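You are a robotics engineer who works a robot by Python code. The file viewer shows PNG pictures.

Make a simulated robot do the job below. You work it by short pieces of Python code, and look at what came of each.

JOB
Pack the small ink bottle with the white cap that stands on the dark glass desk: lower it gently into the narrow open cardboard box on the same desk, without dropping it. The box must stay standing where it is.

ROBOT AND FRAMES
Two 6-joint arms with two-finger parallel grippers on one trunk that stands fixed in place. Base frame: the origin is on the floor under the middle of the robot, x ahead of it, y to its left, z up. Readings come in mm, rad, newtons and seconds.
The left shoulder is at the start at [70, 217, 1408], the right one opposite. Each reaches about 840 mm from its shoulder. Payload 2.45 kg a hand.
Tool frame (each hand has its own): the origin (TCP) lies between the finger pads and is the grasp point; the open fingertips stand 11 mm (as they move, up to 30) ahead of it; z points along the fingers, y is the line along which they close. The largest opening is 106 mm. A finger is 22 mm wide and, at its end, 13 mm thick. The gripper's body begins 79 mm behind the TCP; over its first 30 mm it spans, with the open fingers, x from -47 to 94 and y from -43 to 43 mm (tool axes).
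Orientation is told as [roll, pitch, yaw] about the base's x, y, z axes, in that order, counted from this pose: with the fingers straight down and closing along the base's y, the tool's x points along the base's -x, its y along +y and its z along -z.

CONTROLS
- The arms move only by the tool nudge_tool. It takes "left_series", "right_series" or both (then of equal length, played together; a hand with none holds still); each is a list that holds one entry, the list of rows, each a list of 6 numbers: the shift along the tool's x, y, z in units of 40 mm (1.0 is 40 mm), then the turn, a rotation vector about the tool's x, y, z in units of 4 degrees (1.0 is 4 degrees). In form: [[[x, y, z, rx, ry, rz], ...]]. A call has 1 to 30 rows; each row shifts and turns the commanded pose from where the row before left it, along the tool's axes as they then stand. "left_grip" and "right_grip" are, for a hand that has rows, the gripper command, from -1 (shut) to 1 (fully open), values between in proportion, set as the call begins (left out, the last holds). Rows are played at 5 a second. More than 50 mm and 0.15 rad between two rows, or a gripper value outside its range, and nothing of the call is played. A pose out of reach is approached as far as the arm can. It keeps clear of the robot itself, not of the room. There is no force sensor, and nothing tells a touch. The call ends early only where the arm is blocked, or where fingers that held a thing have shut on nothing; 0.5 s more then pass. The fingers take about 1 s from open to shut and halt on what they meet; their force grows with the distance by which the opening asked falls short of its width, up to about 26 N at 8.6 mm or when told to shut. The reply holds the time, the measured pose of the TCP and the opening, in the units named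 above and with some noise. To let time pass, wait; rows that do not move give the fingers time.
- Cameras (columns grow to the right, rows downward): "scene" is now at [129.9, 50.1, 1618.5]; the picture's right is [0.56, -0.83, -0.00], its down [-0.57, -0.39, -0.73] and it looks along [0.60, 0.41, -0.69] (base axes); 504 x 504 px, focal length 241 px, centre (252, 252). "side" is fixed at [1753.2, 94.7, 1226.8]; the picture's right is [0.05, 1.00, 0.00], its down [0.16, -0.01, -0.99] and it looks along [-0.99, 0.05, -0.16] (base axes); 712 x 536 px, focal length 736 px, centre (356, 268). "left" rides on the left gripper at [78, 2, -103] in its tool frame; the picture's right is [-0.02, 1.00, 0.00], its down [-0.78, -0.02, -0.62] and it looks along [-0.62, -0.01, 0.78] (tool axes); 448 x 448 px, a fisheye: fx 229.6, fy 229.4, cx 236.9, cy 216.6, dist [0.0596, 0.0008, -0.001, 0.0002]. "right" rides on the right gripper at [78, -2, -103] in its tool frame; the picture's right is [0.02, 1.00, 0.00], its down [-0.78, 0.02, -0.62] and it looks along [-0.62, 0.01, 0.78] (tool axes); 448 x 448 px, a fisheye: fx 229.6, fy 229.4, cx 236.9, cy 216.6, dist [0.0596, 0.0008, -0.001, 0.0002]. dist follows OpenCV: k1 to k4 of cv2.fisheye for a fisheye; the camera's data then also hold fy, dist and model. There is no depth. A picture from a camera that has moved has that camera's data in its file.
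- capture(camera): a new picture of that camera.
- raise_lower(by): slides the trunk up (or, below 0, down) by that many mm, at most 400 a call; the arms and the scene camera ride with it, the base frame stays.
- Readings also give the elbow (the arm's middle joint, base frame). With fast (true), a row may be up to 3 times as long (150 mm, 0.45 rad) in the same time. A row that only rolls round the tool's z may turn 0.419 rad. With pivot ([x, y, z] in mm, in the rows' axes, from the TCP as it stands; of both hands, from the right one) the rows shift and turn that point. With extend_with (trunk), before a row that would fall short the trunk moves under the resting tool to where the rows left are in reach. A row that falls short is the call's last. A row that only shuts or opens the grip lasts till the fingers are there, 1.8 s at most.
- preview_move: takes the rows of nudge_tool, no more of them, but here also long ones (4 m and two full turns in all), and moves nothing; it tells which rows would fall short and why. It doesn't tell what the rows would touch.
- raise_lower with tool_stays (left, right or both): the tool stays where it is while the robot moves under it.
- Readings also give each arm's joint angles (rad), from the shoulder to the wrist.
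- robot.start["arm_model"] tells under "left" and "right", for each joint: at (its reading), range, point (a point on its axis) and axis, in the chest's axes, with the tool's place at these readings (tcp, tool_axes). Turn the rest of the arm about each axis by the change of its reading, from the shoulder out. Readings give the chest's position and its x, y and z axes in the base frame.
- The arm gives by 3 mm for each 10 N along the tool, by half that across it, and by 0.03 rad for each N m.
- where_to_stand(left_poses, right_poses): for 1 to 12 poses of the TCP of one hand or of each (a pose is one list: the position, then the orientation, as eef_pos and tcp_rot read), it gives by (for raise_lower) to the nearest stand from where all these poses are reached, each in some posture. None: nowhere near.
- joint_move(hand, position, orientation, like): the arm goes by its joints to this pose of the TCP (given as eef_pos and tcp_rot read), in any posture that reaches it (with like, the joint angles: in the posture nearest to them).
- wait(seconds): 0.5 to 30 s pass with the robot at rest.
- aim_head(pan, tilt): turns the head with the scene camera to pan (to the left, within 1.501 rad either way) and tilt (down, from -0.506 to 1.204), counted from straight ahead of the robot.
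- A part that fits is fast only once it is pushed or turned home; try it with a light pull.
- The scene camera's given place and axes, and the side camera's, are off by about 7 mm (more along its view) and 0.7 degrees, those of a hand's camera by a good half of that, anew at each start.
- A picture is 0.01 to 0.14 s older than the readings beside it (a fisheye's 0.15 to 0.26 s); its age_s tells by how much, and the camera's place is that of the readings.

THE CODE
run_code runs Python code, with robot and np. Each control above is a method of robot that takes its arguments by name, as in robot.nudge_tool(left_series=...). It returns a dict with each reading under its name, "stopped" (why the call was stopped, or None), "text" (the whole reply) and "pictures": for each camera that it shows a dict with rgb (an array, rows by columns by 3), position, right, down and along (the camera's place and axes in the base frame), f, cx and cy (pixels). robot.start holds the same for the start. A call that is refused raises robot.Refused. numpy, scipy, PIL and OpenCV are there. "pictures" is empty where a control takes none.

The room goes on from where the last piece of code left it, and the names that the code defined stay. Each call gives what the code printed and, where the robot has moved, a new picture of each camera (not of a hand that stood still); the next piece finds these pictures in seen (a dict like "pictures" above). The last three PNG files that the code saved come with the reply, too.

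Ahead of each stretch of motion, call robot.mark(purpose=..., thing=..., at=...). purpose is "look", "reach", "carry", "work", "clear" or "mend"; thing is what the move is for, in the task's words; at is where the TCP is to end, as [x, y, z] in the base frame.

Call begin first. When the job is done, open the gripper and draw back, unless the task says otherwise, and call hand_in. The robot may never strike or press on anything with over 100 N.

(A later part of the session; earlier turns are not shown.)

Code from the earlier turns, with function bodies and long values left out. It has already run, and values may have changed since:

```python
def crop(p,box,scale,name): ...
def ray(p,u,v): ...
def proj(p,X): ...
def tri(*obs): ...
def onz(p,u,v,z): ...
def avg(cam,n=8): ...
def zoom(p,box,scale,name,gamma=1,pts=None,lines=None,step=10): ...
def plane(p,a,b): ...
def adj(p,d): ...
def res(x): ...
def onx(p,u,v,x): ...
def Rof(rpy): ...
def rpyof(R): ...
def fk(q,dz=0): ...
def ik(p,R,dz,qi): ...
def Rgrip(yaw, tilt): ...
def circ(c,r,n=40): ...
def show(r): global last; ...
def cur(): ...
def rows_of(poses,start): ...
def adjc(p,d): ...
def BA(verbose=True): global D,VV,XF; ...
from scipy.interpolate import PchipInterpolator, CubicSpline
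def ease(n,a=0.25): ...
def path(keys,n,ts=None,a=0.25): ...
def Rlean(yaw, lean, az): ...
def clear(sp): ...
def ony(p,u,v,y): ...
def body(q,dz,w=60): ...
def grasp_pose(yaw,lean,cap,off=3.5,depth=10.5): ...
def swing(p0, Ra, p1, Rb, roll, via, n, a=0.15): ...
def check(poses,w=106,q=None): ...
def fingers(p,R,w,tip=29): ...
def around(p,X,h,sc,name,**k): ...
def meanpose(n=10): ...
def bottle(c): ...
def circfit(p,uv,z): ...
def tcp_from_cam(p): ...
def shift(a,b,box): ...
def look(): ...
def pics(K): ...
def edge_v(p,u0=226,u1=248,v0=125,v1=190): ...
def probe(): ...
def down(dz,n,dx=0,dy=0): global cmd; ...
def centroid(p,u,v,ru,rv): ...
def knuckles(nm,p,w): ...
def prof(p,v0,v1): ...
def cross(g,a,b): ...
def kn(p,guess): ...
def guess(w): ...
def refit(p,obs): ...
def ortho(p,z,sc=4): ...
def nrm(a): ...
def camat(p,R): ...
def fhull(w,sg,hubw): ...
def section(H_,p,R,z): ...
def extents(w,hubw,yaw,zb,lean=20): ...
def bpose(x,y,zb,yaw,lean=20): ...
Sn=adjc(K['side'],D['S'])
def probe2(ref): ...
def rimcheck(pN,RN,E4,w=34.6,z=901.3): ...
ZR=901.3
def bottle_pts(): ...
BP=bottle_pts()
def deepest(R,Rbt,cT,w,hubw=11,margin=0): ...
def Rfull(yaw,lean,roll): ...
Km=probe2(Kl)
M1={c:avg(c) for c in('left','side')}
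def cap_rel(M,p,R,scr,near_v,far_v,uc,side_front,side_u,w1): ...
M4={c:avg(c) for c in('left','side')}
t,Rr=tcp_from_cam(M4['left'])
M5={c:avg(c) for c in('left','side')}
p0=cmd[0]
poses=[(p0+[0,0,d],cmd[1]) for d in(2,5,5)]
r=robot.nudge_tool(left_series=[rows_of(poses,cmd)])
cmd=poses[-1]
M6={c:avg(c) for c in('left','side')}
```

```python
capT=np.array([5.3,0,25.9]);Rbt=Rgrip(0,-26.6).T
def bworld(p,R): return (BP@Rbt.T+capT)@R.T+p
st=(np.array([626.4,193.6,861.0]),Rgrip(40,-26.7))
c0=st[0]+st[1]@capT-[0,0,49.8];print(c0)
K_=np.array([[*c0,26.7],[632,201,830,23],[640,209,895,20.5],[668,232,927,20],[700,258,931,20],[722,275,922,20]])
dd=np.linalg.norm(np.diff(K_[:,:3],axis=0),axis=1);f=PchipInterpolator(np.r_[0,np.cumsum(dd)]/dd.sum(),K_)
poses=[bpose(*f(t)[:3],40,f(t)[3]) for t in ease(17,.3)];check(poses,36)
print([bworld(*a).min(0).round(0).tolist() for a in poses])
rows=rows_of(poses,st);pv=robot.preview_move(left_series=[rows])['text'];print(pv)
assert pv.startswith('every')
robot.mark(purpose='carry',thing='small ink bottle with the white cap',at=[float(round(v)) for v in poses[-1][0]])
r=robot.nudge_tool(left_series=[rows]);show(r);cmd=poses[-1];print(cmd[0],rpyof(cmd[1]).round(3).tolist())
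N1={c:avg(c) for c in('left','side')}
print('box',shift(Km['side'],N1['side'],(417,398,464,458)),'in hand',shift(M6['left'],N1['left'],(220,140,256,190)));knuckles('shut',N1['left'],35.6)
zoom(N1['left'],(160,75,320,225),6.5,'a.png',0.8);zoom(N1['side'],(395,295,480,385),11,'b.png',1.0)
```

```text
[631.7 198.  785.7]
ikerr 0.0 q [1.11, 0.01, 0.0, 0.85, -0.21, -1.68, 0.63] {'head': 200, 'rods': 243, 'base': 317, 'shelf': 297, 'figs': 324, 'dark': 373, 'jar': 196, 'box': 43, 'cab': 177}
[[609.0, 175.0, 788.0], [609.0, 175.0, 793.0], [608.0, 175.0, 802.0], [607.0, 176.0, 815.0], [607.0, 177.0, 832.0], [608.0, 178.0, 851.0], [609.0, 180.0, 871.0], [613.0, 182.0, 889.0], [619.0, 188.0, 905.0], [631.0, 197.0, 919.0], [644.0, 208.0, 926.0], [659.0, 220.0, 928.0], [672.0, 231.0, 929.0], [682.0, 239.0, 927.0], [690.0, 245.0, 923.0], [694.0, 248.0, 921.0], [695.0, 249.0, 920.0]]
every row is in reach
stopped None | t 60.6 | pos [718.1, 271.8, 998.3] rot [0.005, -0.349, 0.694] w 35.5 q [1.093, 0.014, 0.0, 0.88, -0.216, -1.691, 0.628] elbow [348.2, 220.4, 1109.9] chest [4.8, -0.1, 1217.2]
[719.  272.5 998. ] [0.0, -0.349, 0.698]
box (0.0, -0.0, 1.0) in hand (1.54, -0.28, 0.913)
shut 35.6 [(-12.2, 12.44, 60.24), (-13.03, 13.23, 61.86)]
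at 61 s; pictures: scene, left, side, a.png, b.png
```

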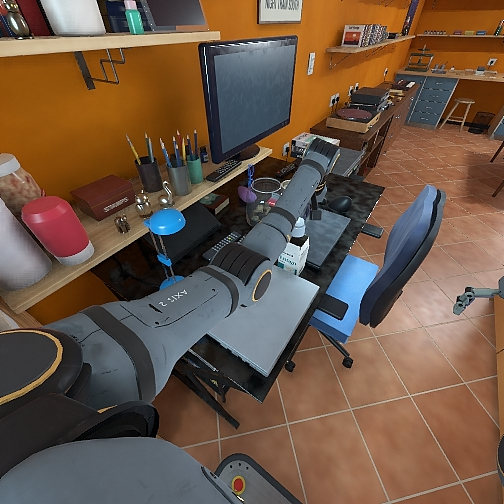

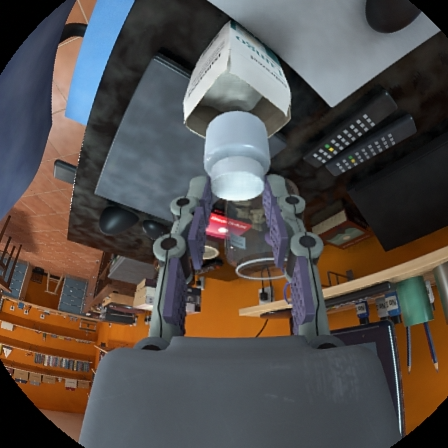

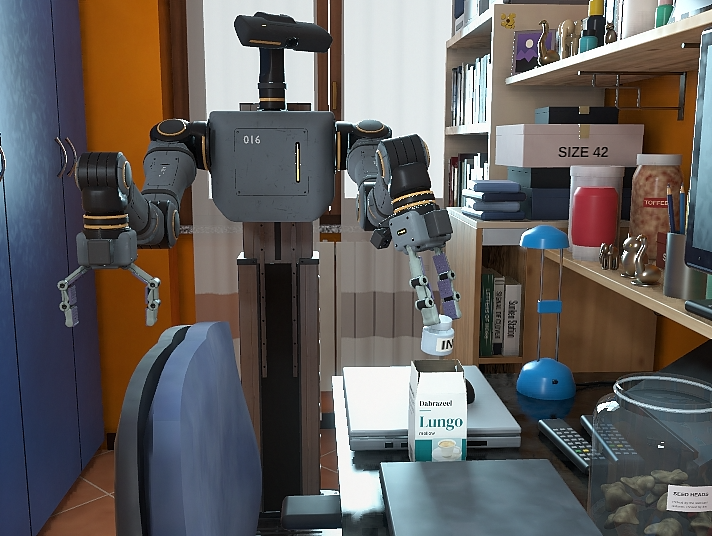

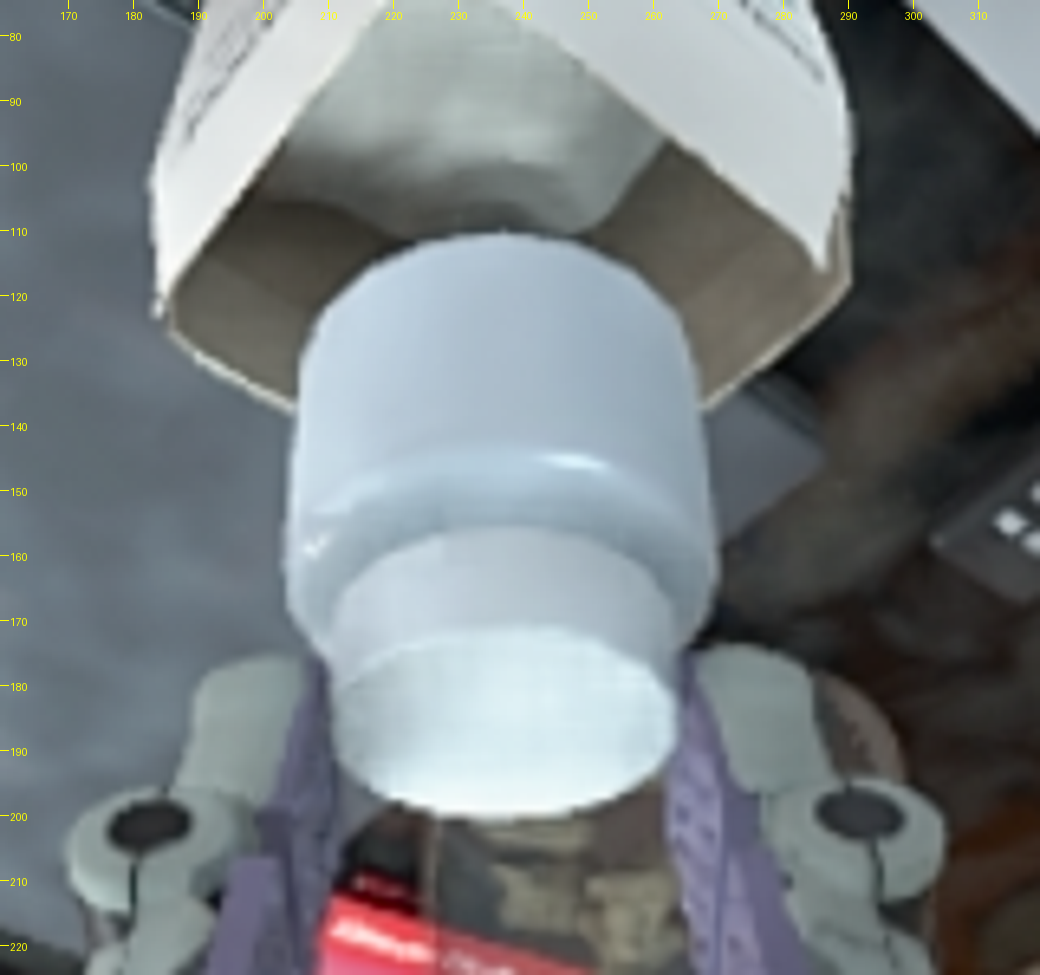

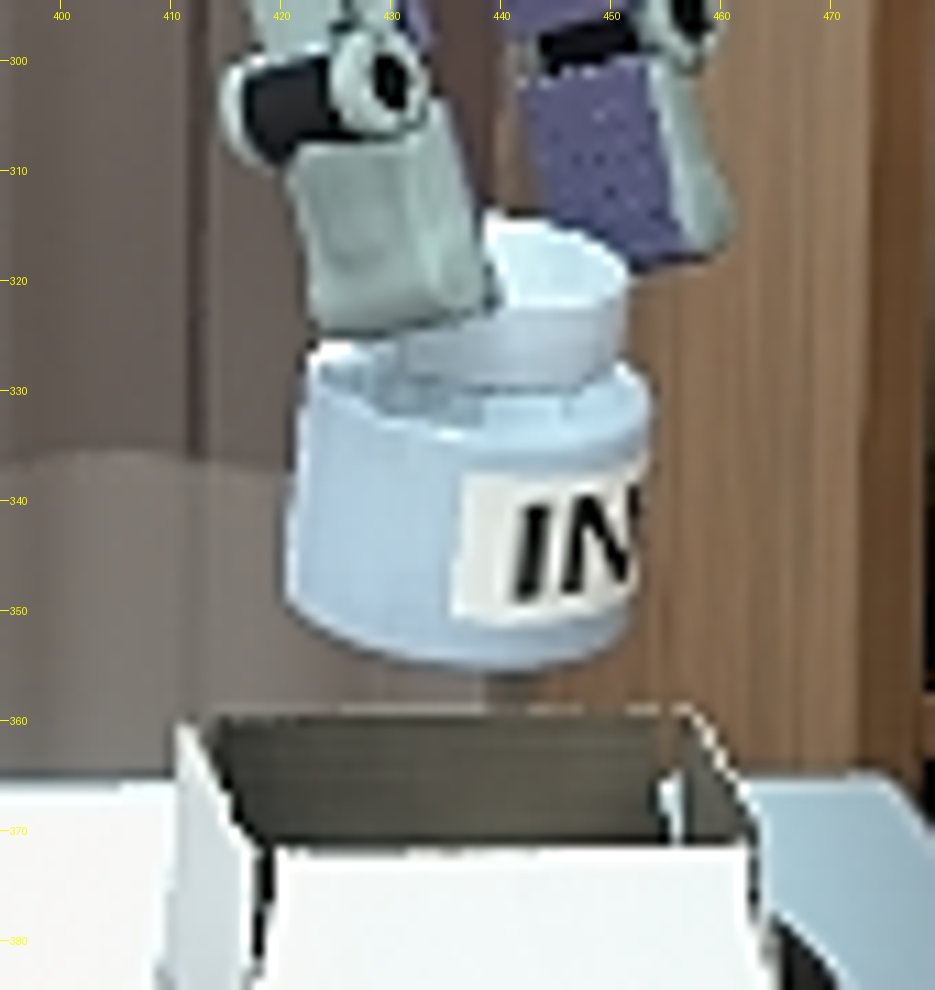

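```python
from scipy.spatial import ConvexHull
def hull_of(M):
    h=ConvexHull(M);return (M,np.unique(np.sort(np.vstack([h.simplices[:,[0,1]],h.simplices[:,[1,2]],h.simplices[:,[0,2]]]),1),axis=0))
HB=[hull_of(BP@Rbt.T+capT)];HF=fhull(34.6,1,11)+fhull(34.6,-1,11)
LO,HI=np.array([687.2,238.2]),np.array([750.2,306.8])
def gaps(p,R,H_=None):
    Sx=section(H_ or HB+HF,p,R,ZR)
    if len(Sx)==0: return None
    return np.r_[Sx.min(0)[:2]-LO,HI-Sx.max(0)[:2]].round(1).tolist()
p0=cmd[0];pE=np.array([716.3,270.5,922.5])
poses=[(p0+(pE-p0)*t+np.array([2.5,2,0])*np.sin(np.pi*t),Rgrip(40,-20+6*t)) for t in ease(14,.3)]
for p,R in poses[2::2]+[poses[-1]]: print(p,gaps(p,R),bworld(p,R).min(0))
for z in(916,912.7,910):
    p=np.array([717.5,271.3,z]);print(z,gaps(p,poses[-1][1]),bworld(p,poses[-1][1]).min(0))
rows=rows_of(poses,cmd);pv=robot.preview_move(left_series=[rows+rows_of([(np.array([719,272,909.]),poses[-1][1])],poses[-1])])['text'];print(pv)
assert pv.startswith('every') and min(min(g) for g in(gaps(*a) for a in poses) if g)>1.5
robot.mark(purpose='carry',thing='small ink bottle with the white cap',at=[717,271,913])
r=robot.nudge_tool(left_series=[rows]);show(r);cmd=poses[-1];print(cmd[0],rpyof(cmd[1]).round(3).tolist())
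r=robot.wait(seconds=0.5);show(r)
N2={c:avg(c,10) for c in('left','side')};print(tcp_from_cam(N2['left'])[0])
print('box',shift(N1['side'],N2['side'],(417,398,464,458)))
zoom(N2['left'],(155,115,325,255),6.5,'a.png',0.7);zoom(N2['side'],(395,320,480,405),11,'b.png',1.0)
```

```text
[719.6 273.  989.7] None [695.2 248.8 911.5]
[720.2 273.5 975.6] [11.6, 13.1, 10.2, 13.0] [694.7 248.5 897.1]
[720.2 273.5 960.2] [7.8, 10.5, 9.5, 12.4] [693.5 247.5 881.4]
[719.1 272.7 944.8] [7.9, 10.7, 10.5, 13.4] [691.3 245.7 865.7]
[717.4 271.4 930.7] [10.2, 9.9, 11.5, 11.5] [688.6 243.6 851.4]
[716.4 270.6 923.4] [5.3, 5.3, 2.7, 3.3] [687.1 242.3 843.9]
[716.3 270.5 922.5] [4.7, 4.8, 2.8, 3.3] [686.9 242.2 843. ]
916 [3.0, 2.6, 1.2, 1.7] [688.1 243.  836.5]
912.7 [1.5, 1.0, 0.9, 1.3] [688.1 243.  833.2]
910 [-0.3, -0.5, 0.8, 0.9] [688.1 243.  830.5]
every row is in reach
stopped None | t 64.4 | pos [716.3, 270.3, 922.3] rot [0.008, -0.247, 0.697] w 35.5 q [1.105, 0.031, 0.0, 0.637, -0.145, -1.548, 0.66] elbow [352.7, 225.2, 1110.2] chest [4.7, 0.2, 1217.0]
[716.3 270.5 922.5] [0.0, -0.244, 0.698]
stopped None | t 64.9 | pos [716.3, 270.2, 922.3] rot [0.009, -0.249, 0.694] w 35.5 q [1.105, 0.031, 0.0, 0.637, -0.145, -1.548, 0.66] elbow [352.7, 225.2, 1110.2] chest [4.7, 0.2, 1217.0]
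[717.9 272.  922.2]
box (-0.0, 0.0, 1.0)
at 65 s; pictures: scene, left, side, a.png, b.png
```

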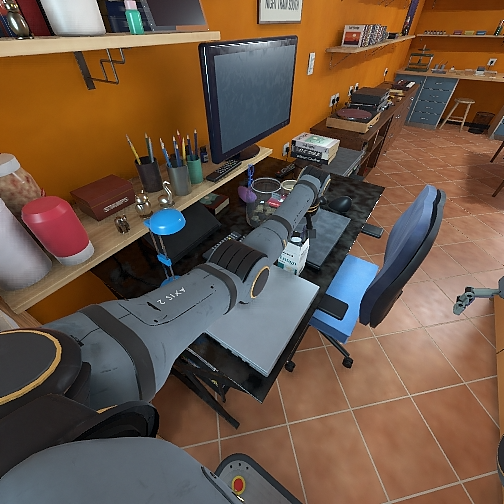

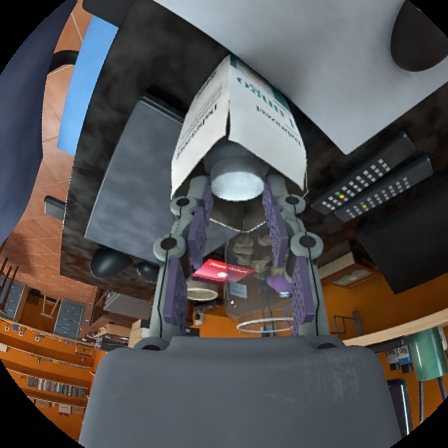

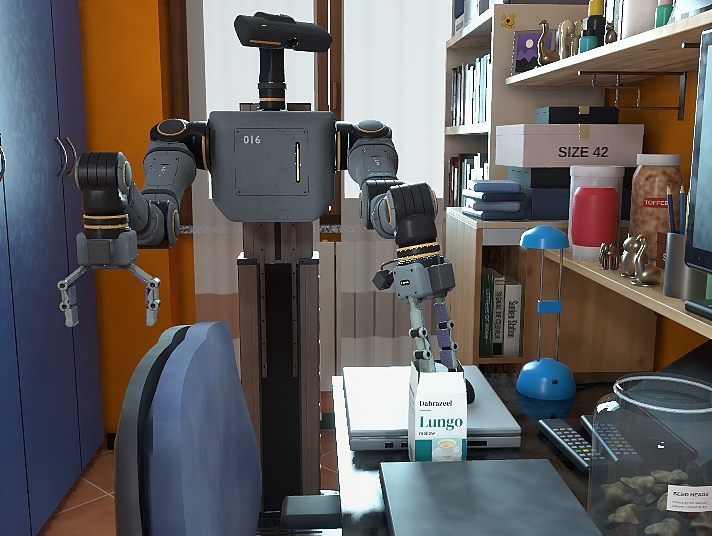

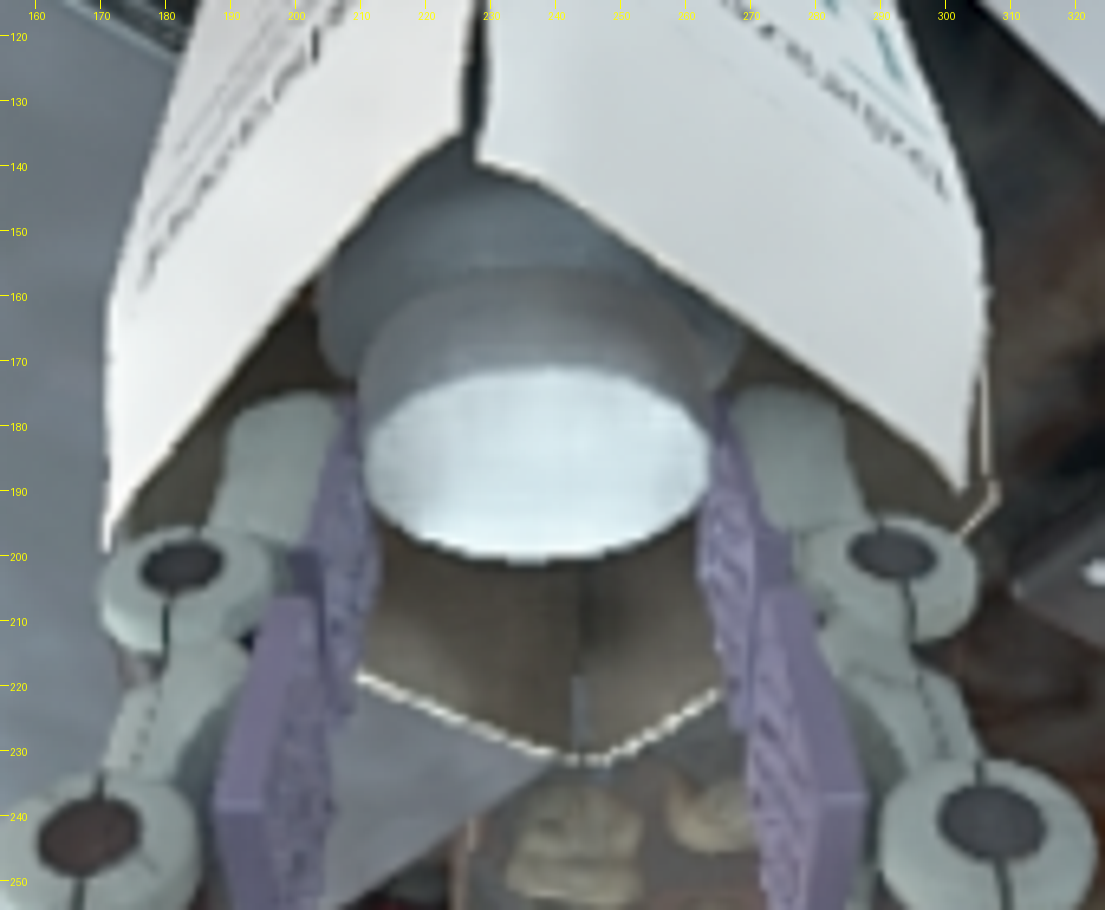

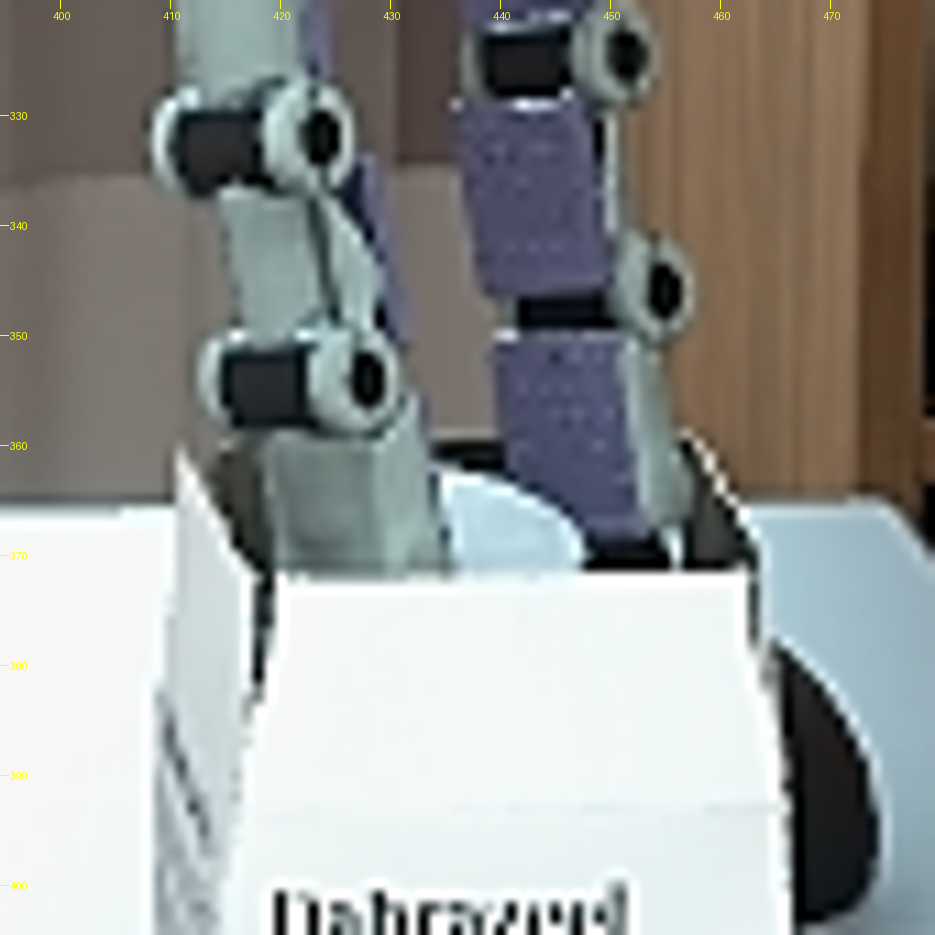

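```python
pNj=np.array([716.3,270.3,922.3]);RNj=Rof([0.008,-0.248,0.696]);LN=camat(pNj,RNj)
E4={'-y':[(225.3,134.7),(200,159.3),(182,181.7),(170.7,199.3)],'near':[(227.5,139.3),(250,151.3),(280,172.3),(302.3,190.5)],'+y':[(307.5,191.5),(302.5,196.8),(264.5,221.3),(248,231)],'far':[(210,218.5),(227,226),(240,231)]}
for z in(901.3,902.3):
    print(z,{k:[onz(LN,*a,z)[:2].round(1).tolist() for a in v] for k,v in E4.items()})
print('knuckles in side',proj(Sn,[pNj+RNj@[-12.5,sg*30.15,.5] for sg in(-1,1)]),'seen (427.8,354.2) (454.8,345.7)')
```

```text
901.3 {'-y': [[686.7, 239.3], [707.7, 237.8], [728.9, 238.1], [747.8, 239.8]], 'near': [[688.3, 241.9], [687.0, 255.9], [687.3, 279.5], [688.8, 302.4]], '+y': [[687.1, 305.9], [692.6, 307.4], [728.1, 306.5], [745.4, 305.2]], 'far': [[749.7, 272.4], [749.8, 288.0], [749.2, 300.2]]}
902.3 {'-y': [[686.2, 238.9], [707.0, 237.4], [728.0, 237.8], [746.7, 239.4]], 'near': [[687.7, 241.5], [686.5, 255.4], [686.8, 278.8], [688.2, 301.4]], '+y': [[686.6, 304.9], [692.0, 306.4], [727.1, 305.4], [744.3, 304.2]], 'far': [[748.5, 271.7], [748.7, 287.1], [748.0, 299.2]]}
knuckles in side [[428.4 355.6]
 [455.3 347.4]] seen (427.8,354.2) (454.8,345.7)
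at 65 s; pictures: none, as the robot has not moved
```

```python
Kj=N2;cmdj=cmd[0].copy()
def edges(p):
    g=p['rgb'][:,230:244].astype(float).mean((1,2));i=np.argmax(g[172:205])+172
    out=[]
    for st in(-1,1):
        j=i
        while g[j]>g[i]-35 and abs(j-i)<40: j+=st
        out.append(round(cross(g,j-3*st,j+2*st),2))
    return out
def probe3(ref):
    K={c:avg(c,10) for c in('left','side')};t,Rr=tcp_from_cam(K['left']);d=cmd[0]-cmdj
    Xh=pNj+RNj@[0,0,-100];ps=(proj(Sn,Xh+d)-proj(Sn,Xh))[0];ss=shift(Kj['side'],K['side'],(398,266,432,300))
    Xk_=pNj+RNj@[0,0,-32];pk=(proj(Sn,Xk_+d)-proj(Sn,Xk_))[0];sk=shift(Kj['side'],K['side'],(409,322,453,348))
    print('cmd',cmd[0],'read',t,'diff',t-cmd[0],'rpy',rpyof(Rr).round(4).tolist(),'| low edge if free',round(842.8+d[2],1))
    print(' body',ss,'exp',ps.round(2).tolist(),'high by',round((ps[1]-ss[1])/.67,2),'| knuckles',sk,'exp',pk.round(2).tolist(),'high by',round((pk[1]-sk[1])/.66,2))
    dd=K['side']['rgb'].astype(float)-ref['side']['rgb']
    print(' box',shift(ref['side'],K['side'],(417,398,464,458)),'changed px',(np.abs(dd[380:460,404:470]).max(2)>10).sum(),'cap edges',edges(K['left']),'was',edges(ref['left']))
    zoom(K['left'],(155,115,325,255),6.5,'a.png',0.7);zoom(K['side'],(395,320,480,405),11,'b.png',1.0)
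    return K
down(8.8,4,dx=0.7,dy=0.6)
r=robot.wait(seconds=0.5);show(r)
N3=probe3(N2)
```

```text
stopped None | t 66.0 | pos [716.6, 273.3, 913.5] rot [0.009, -0.249, 0.694] w 35.5 q [1.103, 0.033, 0.0, 0.613, -0.143, -1.52, 0.661] elbow [349.1, 226.6, 1109.4] chest [4.7, 0.2, 1217.0]
stopped None | t 66.5 | pos [716.6, 273.4, 913.7] rot [0.007, -0.246, 0.696] w 35.5 q [1.103, 0.033, 0.0, 0.613, -0.143, -1.522, 0.661] elbow [349.1, 226.6, 1109.4] chest [4.7, 0.2, 1217.0]
cmd [717.  271.1 913.7] read [718.3 273.  913.8] diff [1.3 1.9 0.1] rpy [0.0081, -0.2482, 0.6969] | low edge if free 834.0
 body (0.96, 6.31, 0.98) exp [0.37, 5.96] high by -0.52 | knuckles (0.88, 6.09, 0.963) exp [0.37, 5.93] high by -0.25
 box (0.0, 0.0, 1.0) changed px 3 cap edges [np.float64(171.84), np.float64(200.25)] was [np.float64(171.49), np.float64(200.29)]
at 66 s; pictures: scene, left, side, a.png, b.png
```

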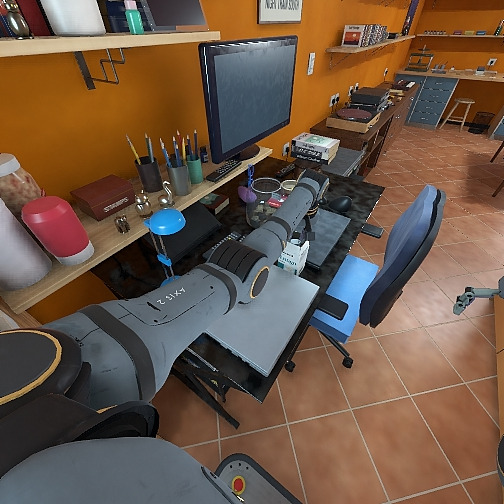

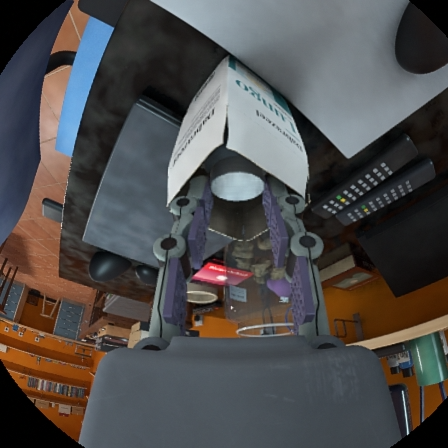

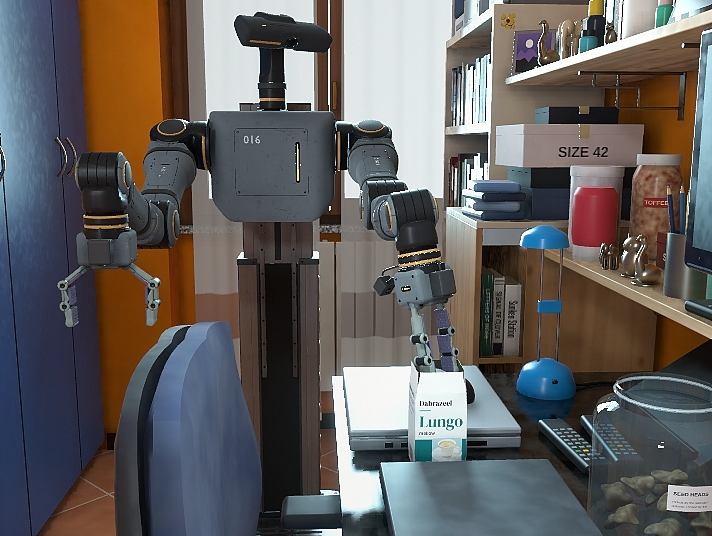

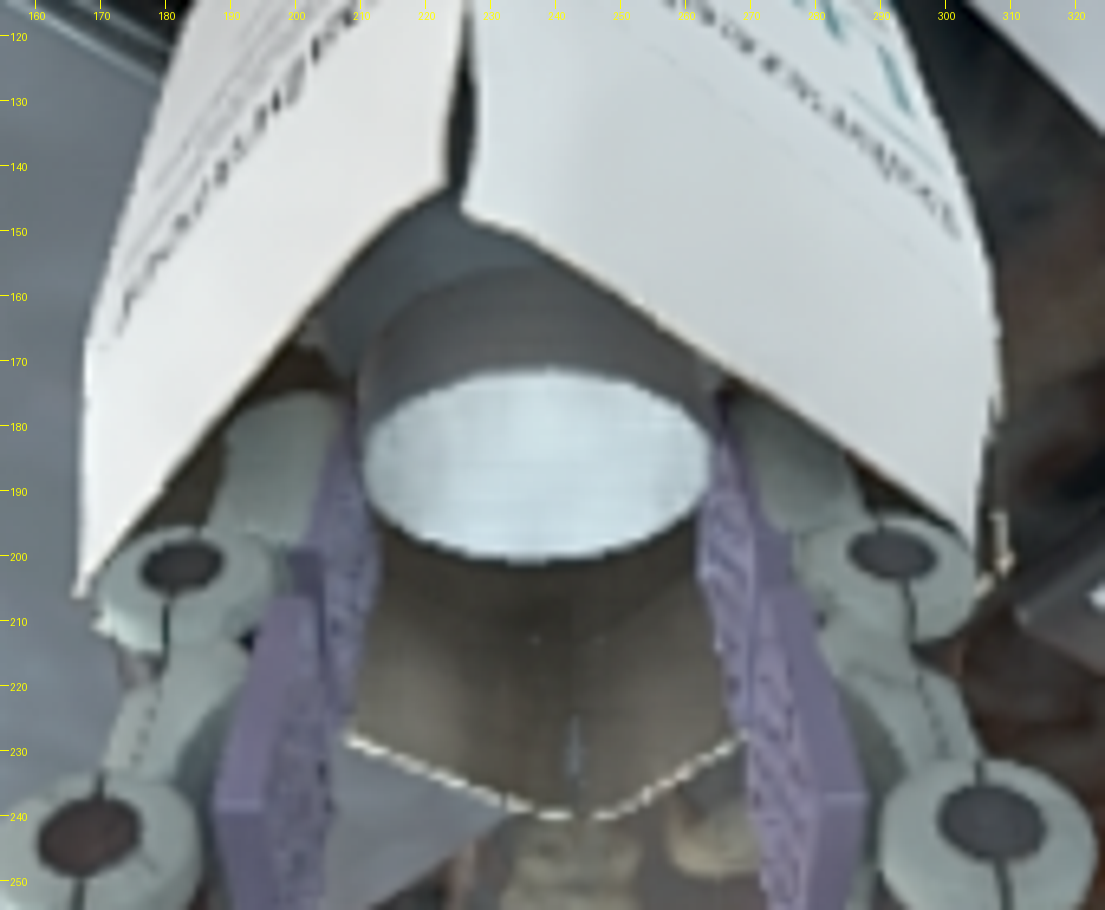

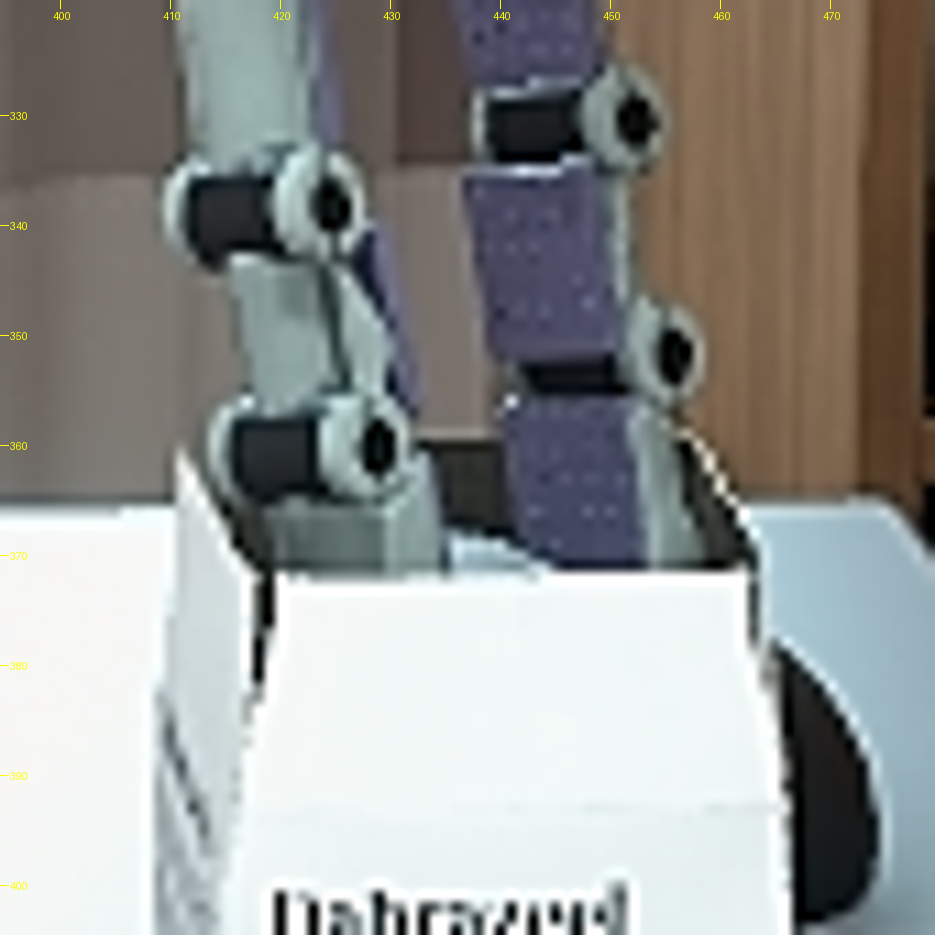

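```python
for nm,a,b in(('out1',Km,M1),('out2',M1,N1),('843',N1,N2),('834',N2,N3)):
    dd=np.abs(b['side']['rgb'].astype(float)-a['side']['rgb'])[380:460,409:470].max(2);ii=np.argwhere(dd>10)
    print(nm,len(ii),[(int(u+409),int(v+380),int(dd[v,u])) for v,u in ii[:8]])
L1=camat(np.array([718.1,271.8,998.5]),Rof([0.005,-0.349,0.694]))
print('rim check',onz(L1,183.7,123,901.3),onz(L1,286,116,901.3))
print('far wall',[onx(L1,*a,753).round(0).tolist() for a in[(198,105.5),(207,105.5),(215,107.5),(222,110.5)]])
print('+y wall',[ony(L1,*a,308.5).round(0).tolist() for a in[(249,110),(253,107),(257,101.5),(262,96)]])
p3=pNj+[0.5,1.4,-9.1];L3n=camat(p3,RNj)
print('now far wall',onx(L3n,202,167.5,753),'-y wall',ony(L3n,202,167.5,236))
bd=np.array([[753,246,858.7],[753,257.5,849],[753,267,842.4]])
zoom(N3['left'],(185,140,230,185),20,'a.png',0.5,lines=[bd])
zoom(N3['left'],(185,140,230,185),20,'b.png',0.5)
zoom(N1['left'],(180,55,295,140),9,'c.png',0.8)
```

```text
out1 34 [(418, 380, 24), (418, 381, 29), (464, 381, 17), (465, 381, 11), (418, 382, 14), (409, 392, 13), (409, 393, 15), (412, 393, 16)]
out2 64 [(418, 380, 23), (418, 381, 32), (418, 382, 18), (418, 383, 27), (417, 384, 12), (409, 393, 11), (412, 393, 15), (409, 394, 13)]
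843 2 [(418, 380, 16), (418, 382, 14)]
834 3 [(418, 380, 14), (418, 382, 14), (418, 383, 17)]
rim check [747.3 239.2 901.3] [688.6 302.8 901.3]
far wall [[753.0, 252.0, 854.0], [753.0, 262.0, 844.0], [753.0, 272.0, 838.0], [753.0, 282.0, 835.0]]
+y wall [[737.0, 308.0, 829.0], [730.0, 308.0, 831.0], [722.0, 308.0, 828.0], [714.0, 308.0, 826.0]]
now far wall [753.  263.9 840.4] -y wall [698.3 236.  910.5]
at 66 s; pictures: a.png, b.png, c.png
```

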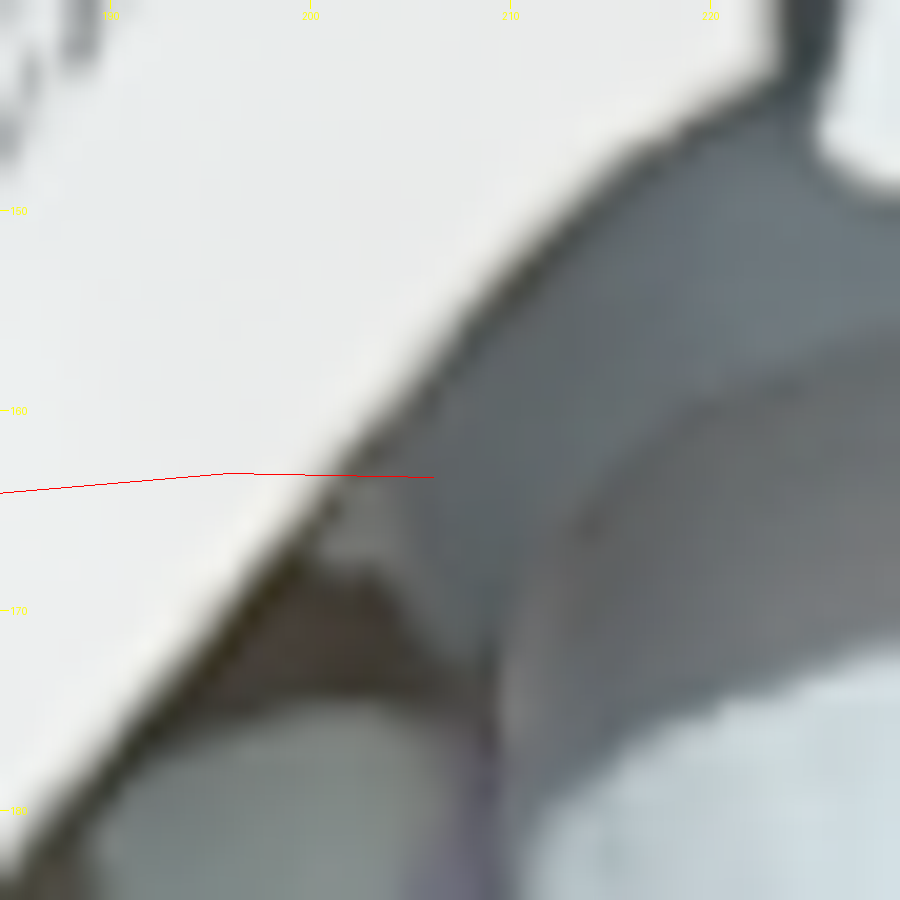

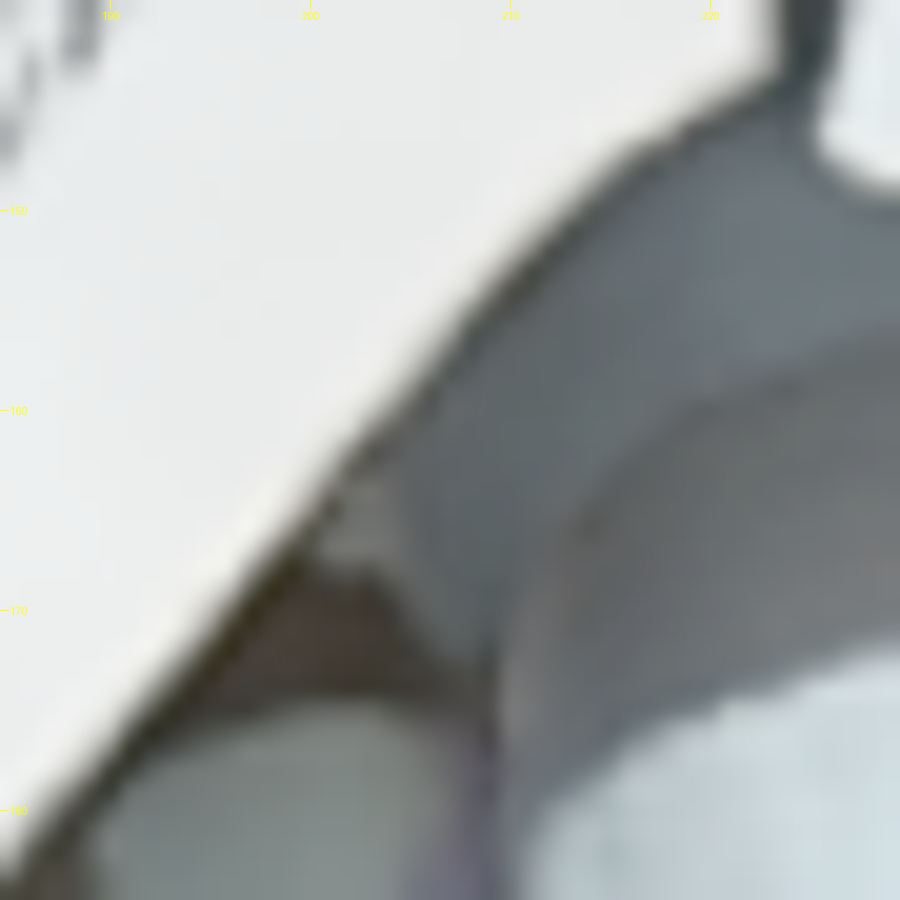

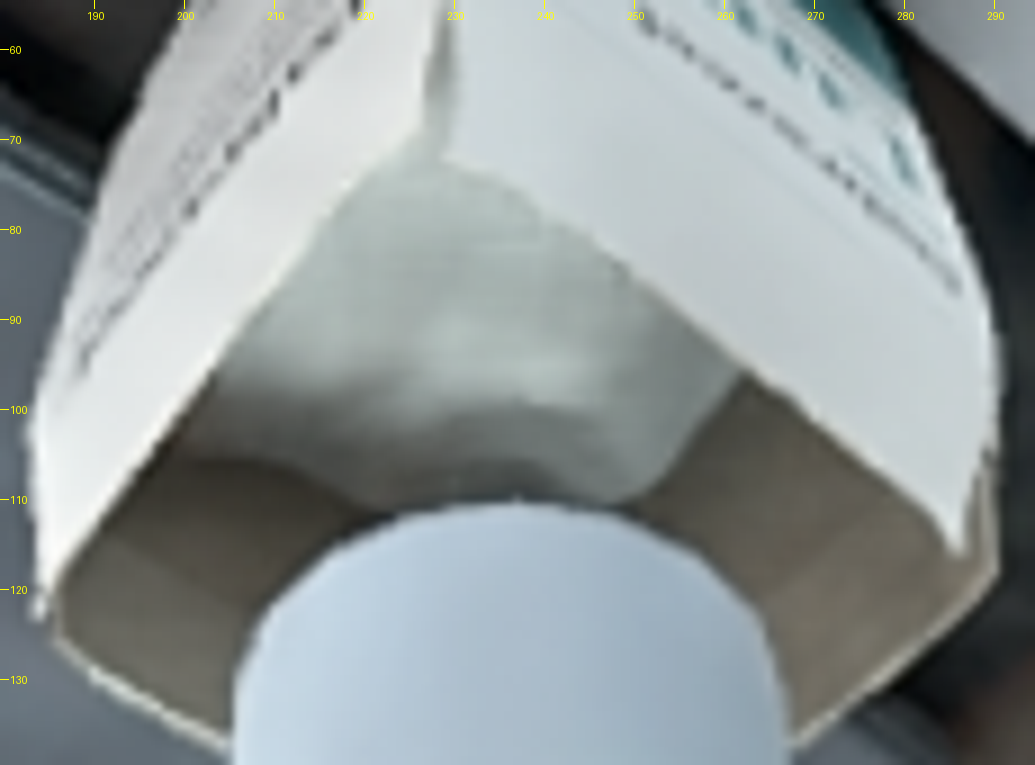

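```python
E4={'-y':[(223,143),(200,165.7),(182,187),(166.3,206.3)],'near':[(225.3,147.3),(250,159.5),(280,180.5),(303,198.5)],'+y':[(309.5,201.3),(268,228.3),(248,240)],'far':[(209,228),(227,235.5),(239,240)]}
print({k:[onz(L3n,*a,901.3)[:2].round(1).tolist() for a in v] for k,v in E4.items()})
print(p3,gaps(p3,RNj))
for d in([0.8,0,-2.2],[1.2,0.2,-3.2]):
    print(d,gaps(p3+d,RNj),gaps(p3+d,RNj,fhull(36.5,1,11)+fhull(36.5,-1,11)))
down(2.8,2,dx=1.0,dy=0.2)
r=robot.wait(seconds=0.5);show(r)
N4=probe3(N3)
```

```text
{'-y': [[686.8, 239.3], [705.1, 238.2], [724.5, 238.3], [745.7, 238.4]], 'near': [[688.1, 241.6], [686.5, 255.8], [687.2, 278.3], [688.6, 300.7]], '+y': [[687.6, 306.1], [724.6, 306.3], [745.1, 305.4]], 'far': [[749.4, 273.0], [749.6, 288.9], [749.2, 299.9]]}
[716.8 271.7 913.2] [1.1, 1.6, 1.7, 0.9]
[0.8, 0, -2.2] [0.9, 0.6, 0.7, 0.6] [0.3, -0.1, 0.1, -0.1]
[1.2, 0.2, -3.2] [0.4, -0.3, 0.3, 0.3] [-0.2, -1.0, -0.4, -0.5]
stopped None | t 67.1 | pos [717.5, 272.1, 910.9] rot [0.007, -0.246, 0.696] w 35.5 q [1.11, 0.033, 0.0, 0.593, -0.145, -1.508, 0.663] elbow [348.2, 226.3, 1112.6] chest [4.7, 0.2, 1217.0]
stopped None | t 67.6 | pos [717.6, 272.0, 910.9] rot [0.009, -0.248, 0.695] w 35.5 q [1.11, 0.033, 0.0, 0.593, -0.145, -1.508, 0.663] elbow [349.6, 227.5, 1111.0] chest [4.7, 0.2, 1217.0]
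cmd [718.  271.3 910.9] read [719.1 273.4 911.2] diff [1.1 2.1 0.3] rpy [0.0065, -0.2486, 0.6982] | low edge if free 831.2
 body (0.92, 8.03, 0.996) exp [0.58, 7.96] high by -0.11 | knuckles (0.84, 7.79, 0.947) exp [0.57, 7.95] high by 0.24
 box (0.0, 0.0, 1.0) changed px 0 cap edges [np.float64(171.9), np.float64(200.22)] was [np.float64(171.84), np.float64(200.25)]
at 68 s; pictures: scene, side, a.png, b.png
```

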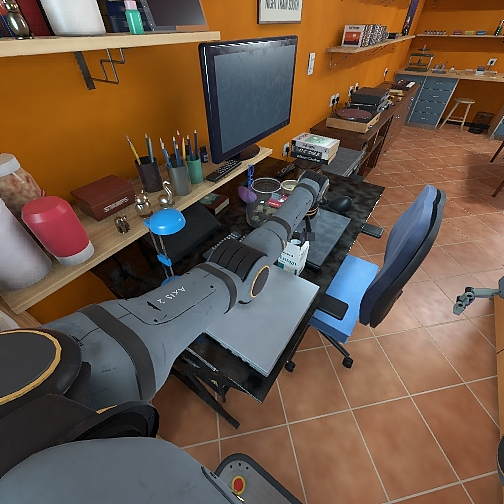

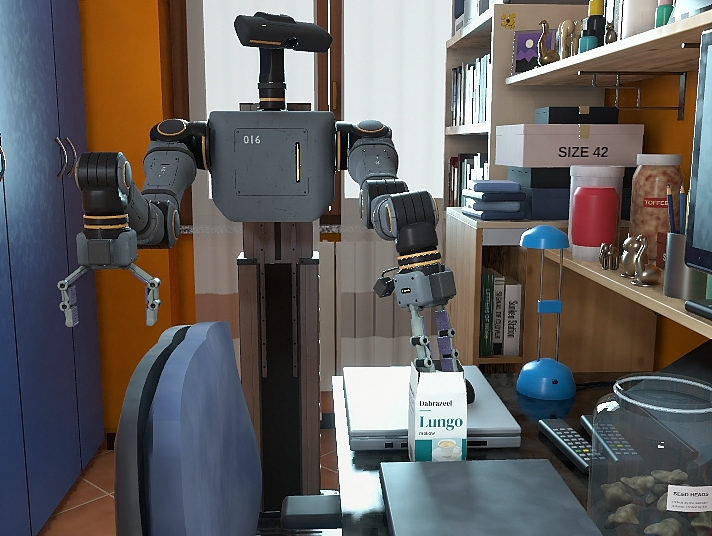

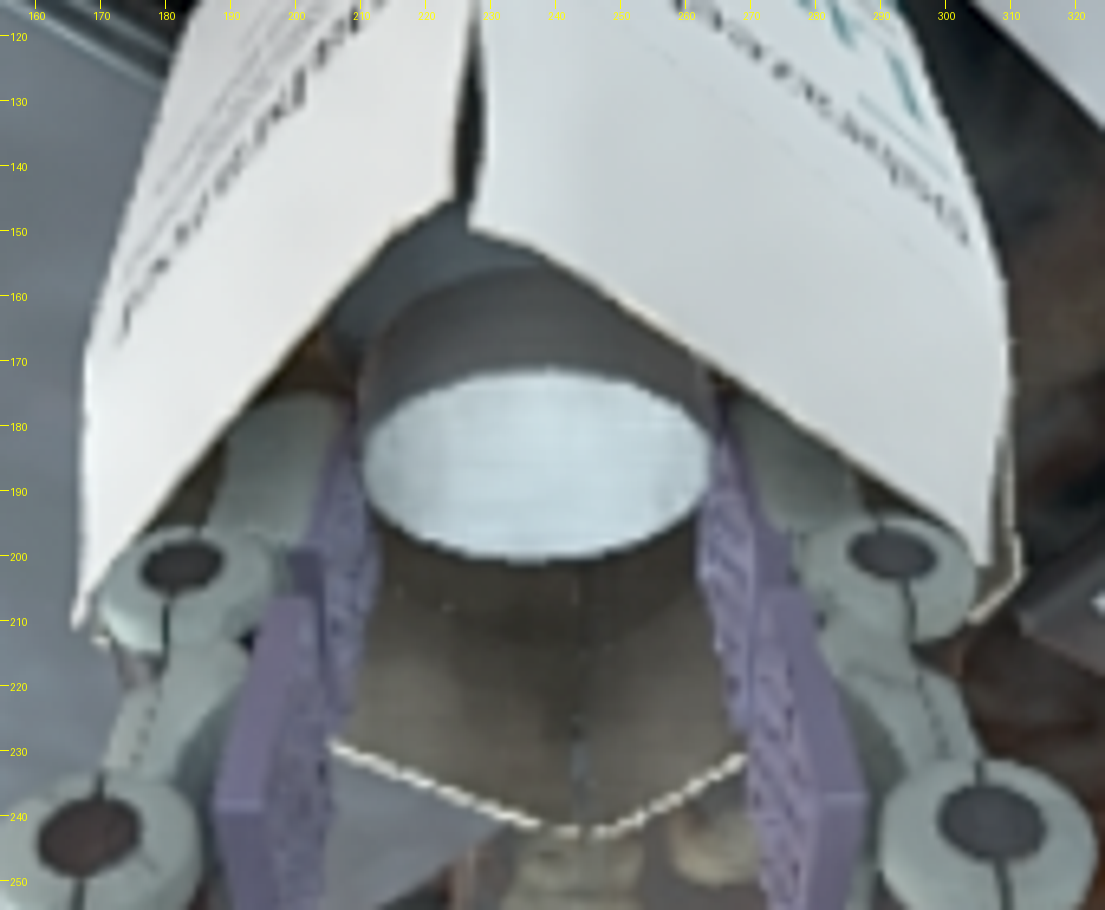

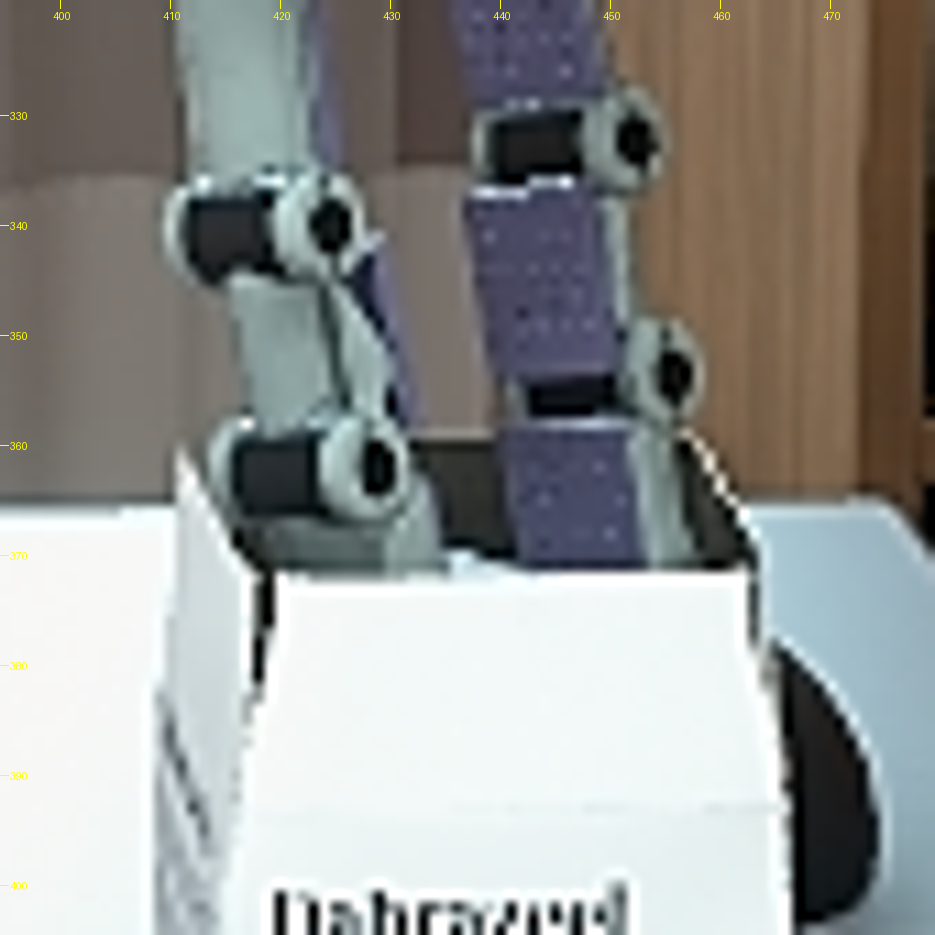

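```python
p0=cmd[0]
pS=bpose(630,212,0,30,26.6)[0];pS[2]=859.2;print(pS)
poses=path([[*p0,40,-14],[716.4,270.2,922.5,40,-14],[720.2,273.3,962,40,-17],[717,271,992,40,-20],[697,258,1005,38,-22],[666,236,1002,35,-24],[636,217,968,31,-26],[*pS[:2],905,30,-26.6],[*pS,30,-26.6]],22,a=0.3)
check(poses,36)
for p,R in poses[:12]: print(p,gaps(p,R) if bworld(p,R)[:,2].min()<ZR else None,bworld(p,R).min(0))
rows=rows_of(poses,cmd);pv=robot.preview_move(left_series=[rows])['text'];print(pv)
assert pv.startswith('every')
robot.mark(purpose='mend',thing='small ink bottle with the white cap',at=[float(round(v)) for v in pS])
r=robot.nudge_tool(left_series=[rows+[[0.]*6]]);show(r);cmd=poses[-1];print(cmd[0],rpyof(cmd[1]).round(3).tolist())
O1={c:avg(c) for c in('left','side')}
print('box',shift(N4['side'],O1['side'],(417,398,464,458)))
zoom(O1['left'],(170,95,310,225),7,'a.png',.9);zoom(O1['side'],(355,358,417,430),15,'b.png',gamma=1.2)
```

```text
[624.1 208.6 859.2]
ikerr 0.0 q [0.46, -0.16, 0.0, 1.49, -0.39, -1.54, 0.5] {'head': 195, 'rods': 238, 'base': 304, 'shelf': 292, 'figs': 318, 'dark': 342, 'jar': 189, 'box': -13, 'cab': 175}
[717.7 271.1 912.4] [1.6, 0.7, 0.7, 1.4] [688.3 242.8 832.9]
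[716.9 270.5 917. ] [2.8, 2.2, 1.8, 2.6] [687.5 242.2 837.5]
[716.4 270.2 924.6] [5.8, 5.4, 2.8, 3.8] [687.  241.9 845.1]
[717.3 270.9 935.1] [9.3, 12.0, 14.0, 16.9] [688.3 243.  855.7]
[719.2 272.5 948.5] [7.4, 10.0, 10.2, 13.3] [691.3 245.4 869.3]
[720.2 273.3 964.9] [7.4, 10.0, 9.8, 12.9] [693.8 247.5 886.1]
[718.4 272.  985.4] None [693.9 247.8 907.1]
[711.  267.1 999.3] None [688.1 244.2 921.6]
[ 694.3  256.1 1005. ] None [672.7 234.3 927.8]
[ 677.8  244.3 1003.8] None [657.3 223.2 927. ]
[ 662.8  233.9 1001. ] None [643.3 213.4 924.6]
[648.8 225.1 989.5] None [630.3 205.  913.5]
every row is in reach
stopped None | t 72.3 | pos [622.6, 207.8, 858.7] rot [0.005, -0.466, 0.52] w 35.5 q [0.447, -0.164, 0.0, 1.491, -0.393, -1.532, 0.497] elbow [222.7, 166.2, 966.2] chest [3.7, -0.8, 1217.2]
[624.1 208.6 859.2] [-0.0, -0.464, 0.524]
box (-0.0, -0.0, 1.0)
at 72 s; pictures: scene, left, side, a.png, b.png
```

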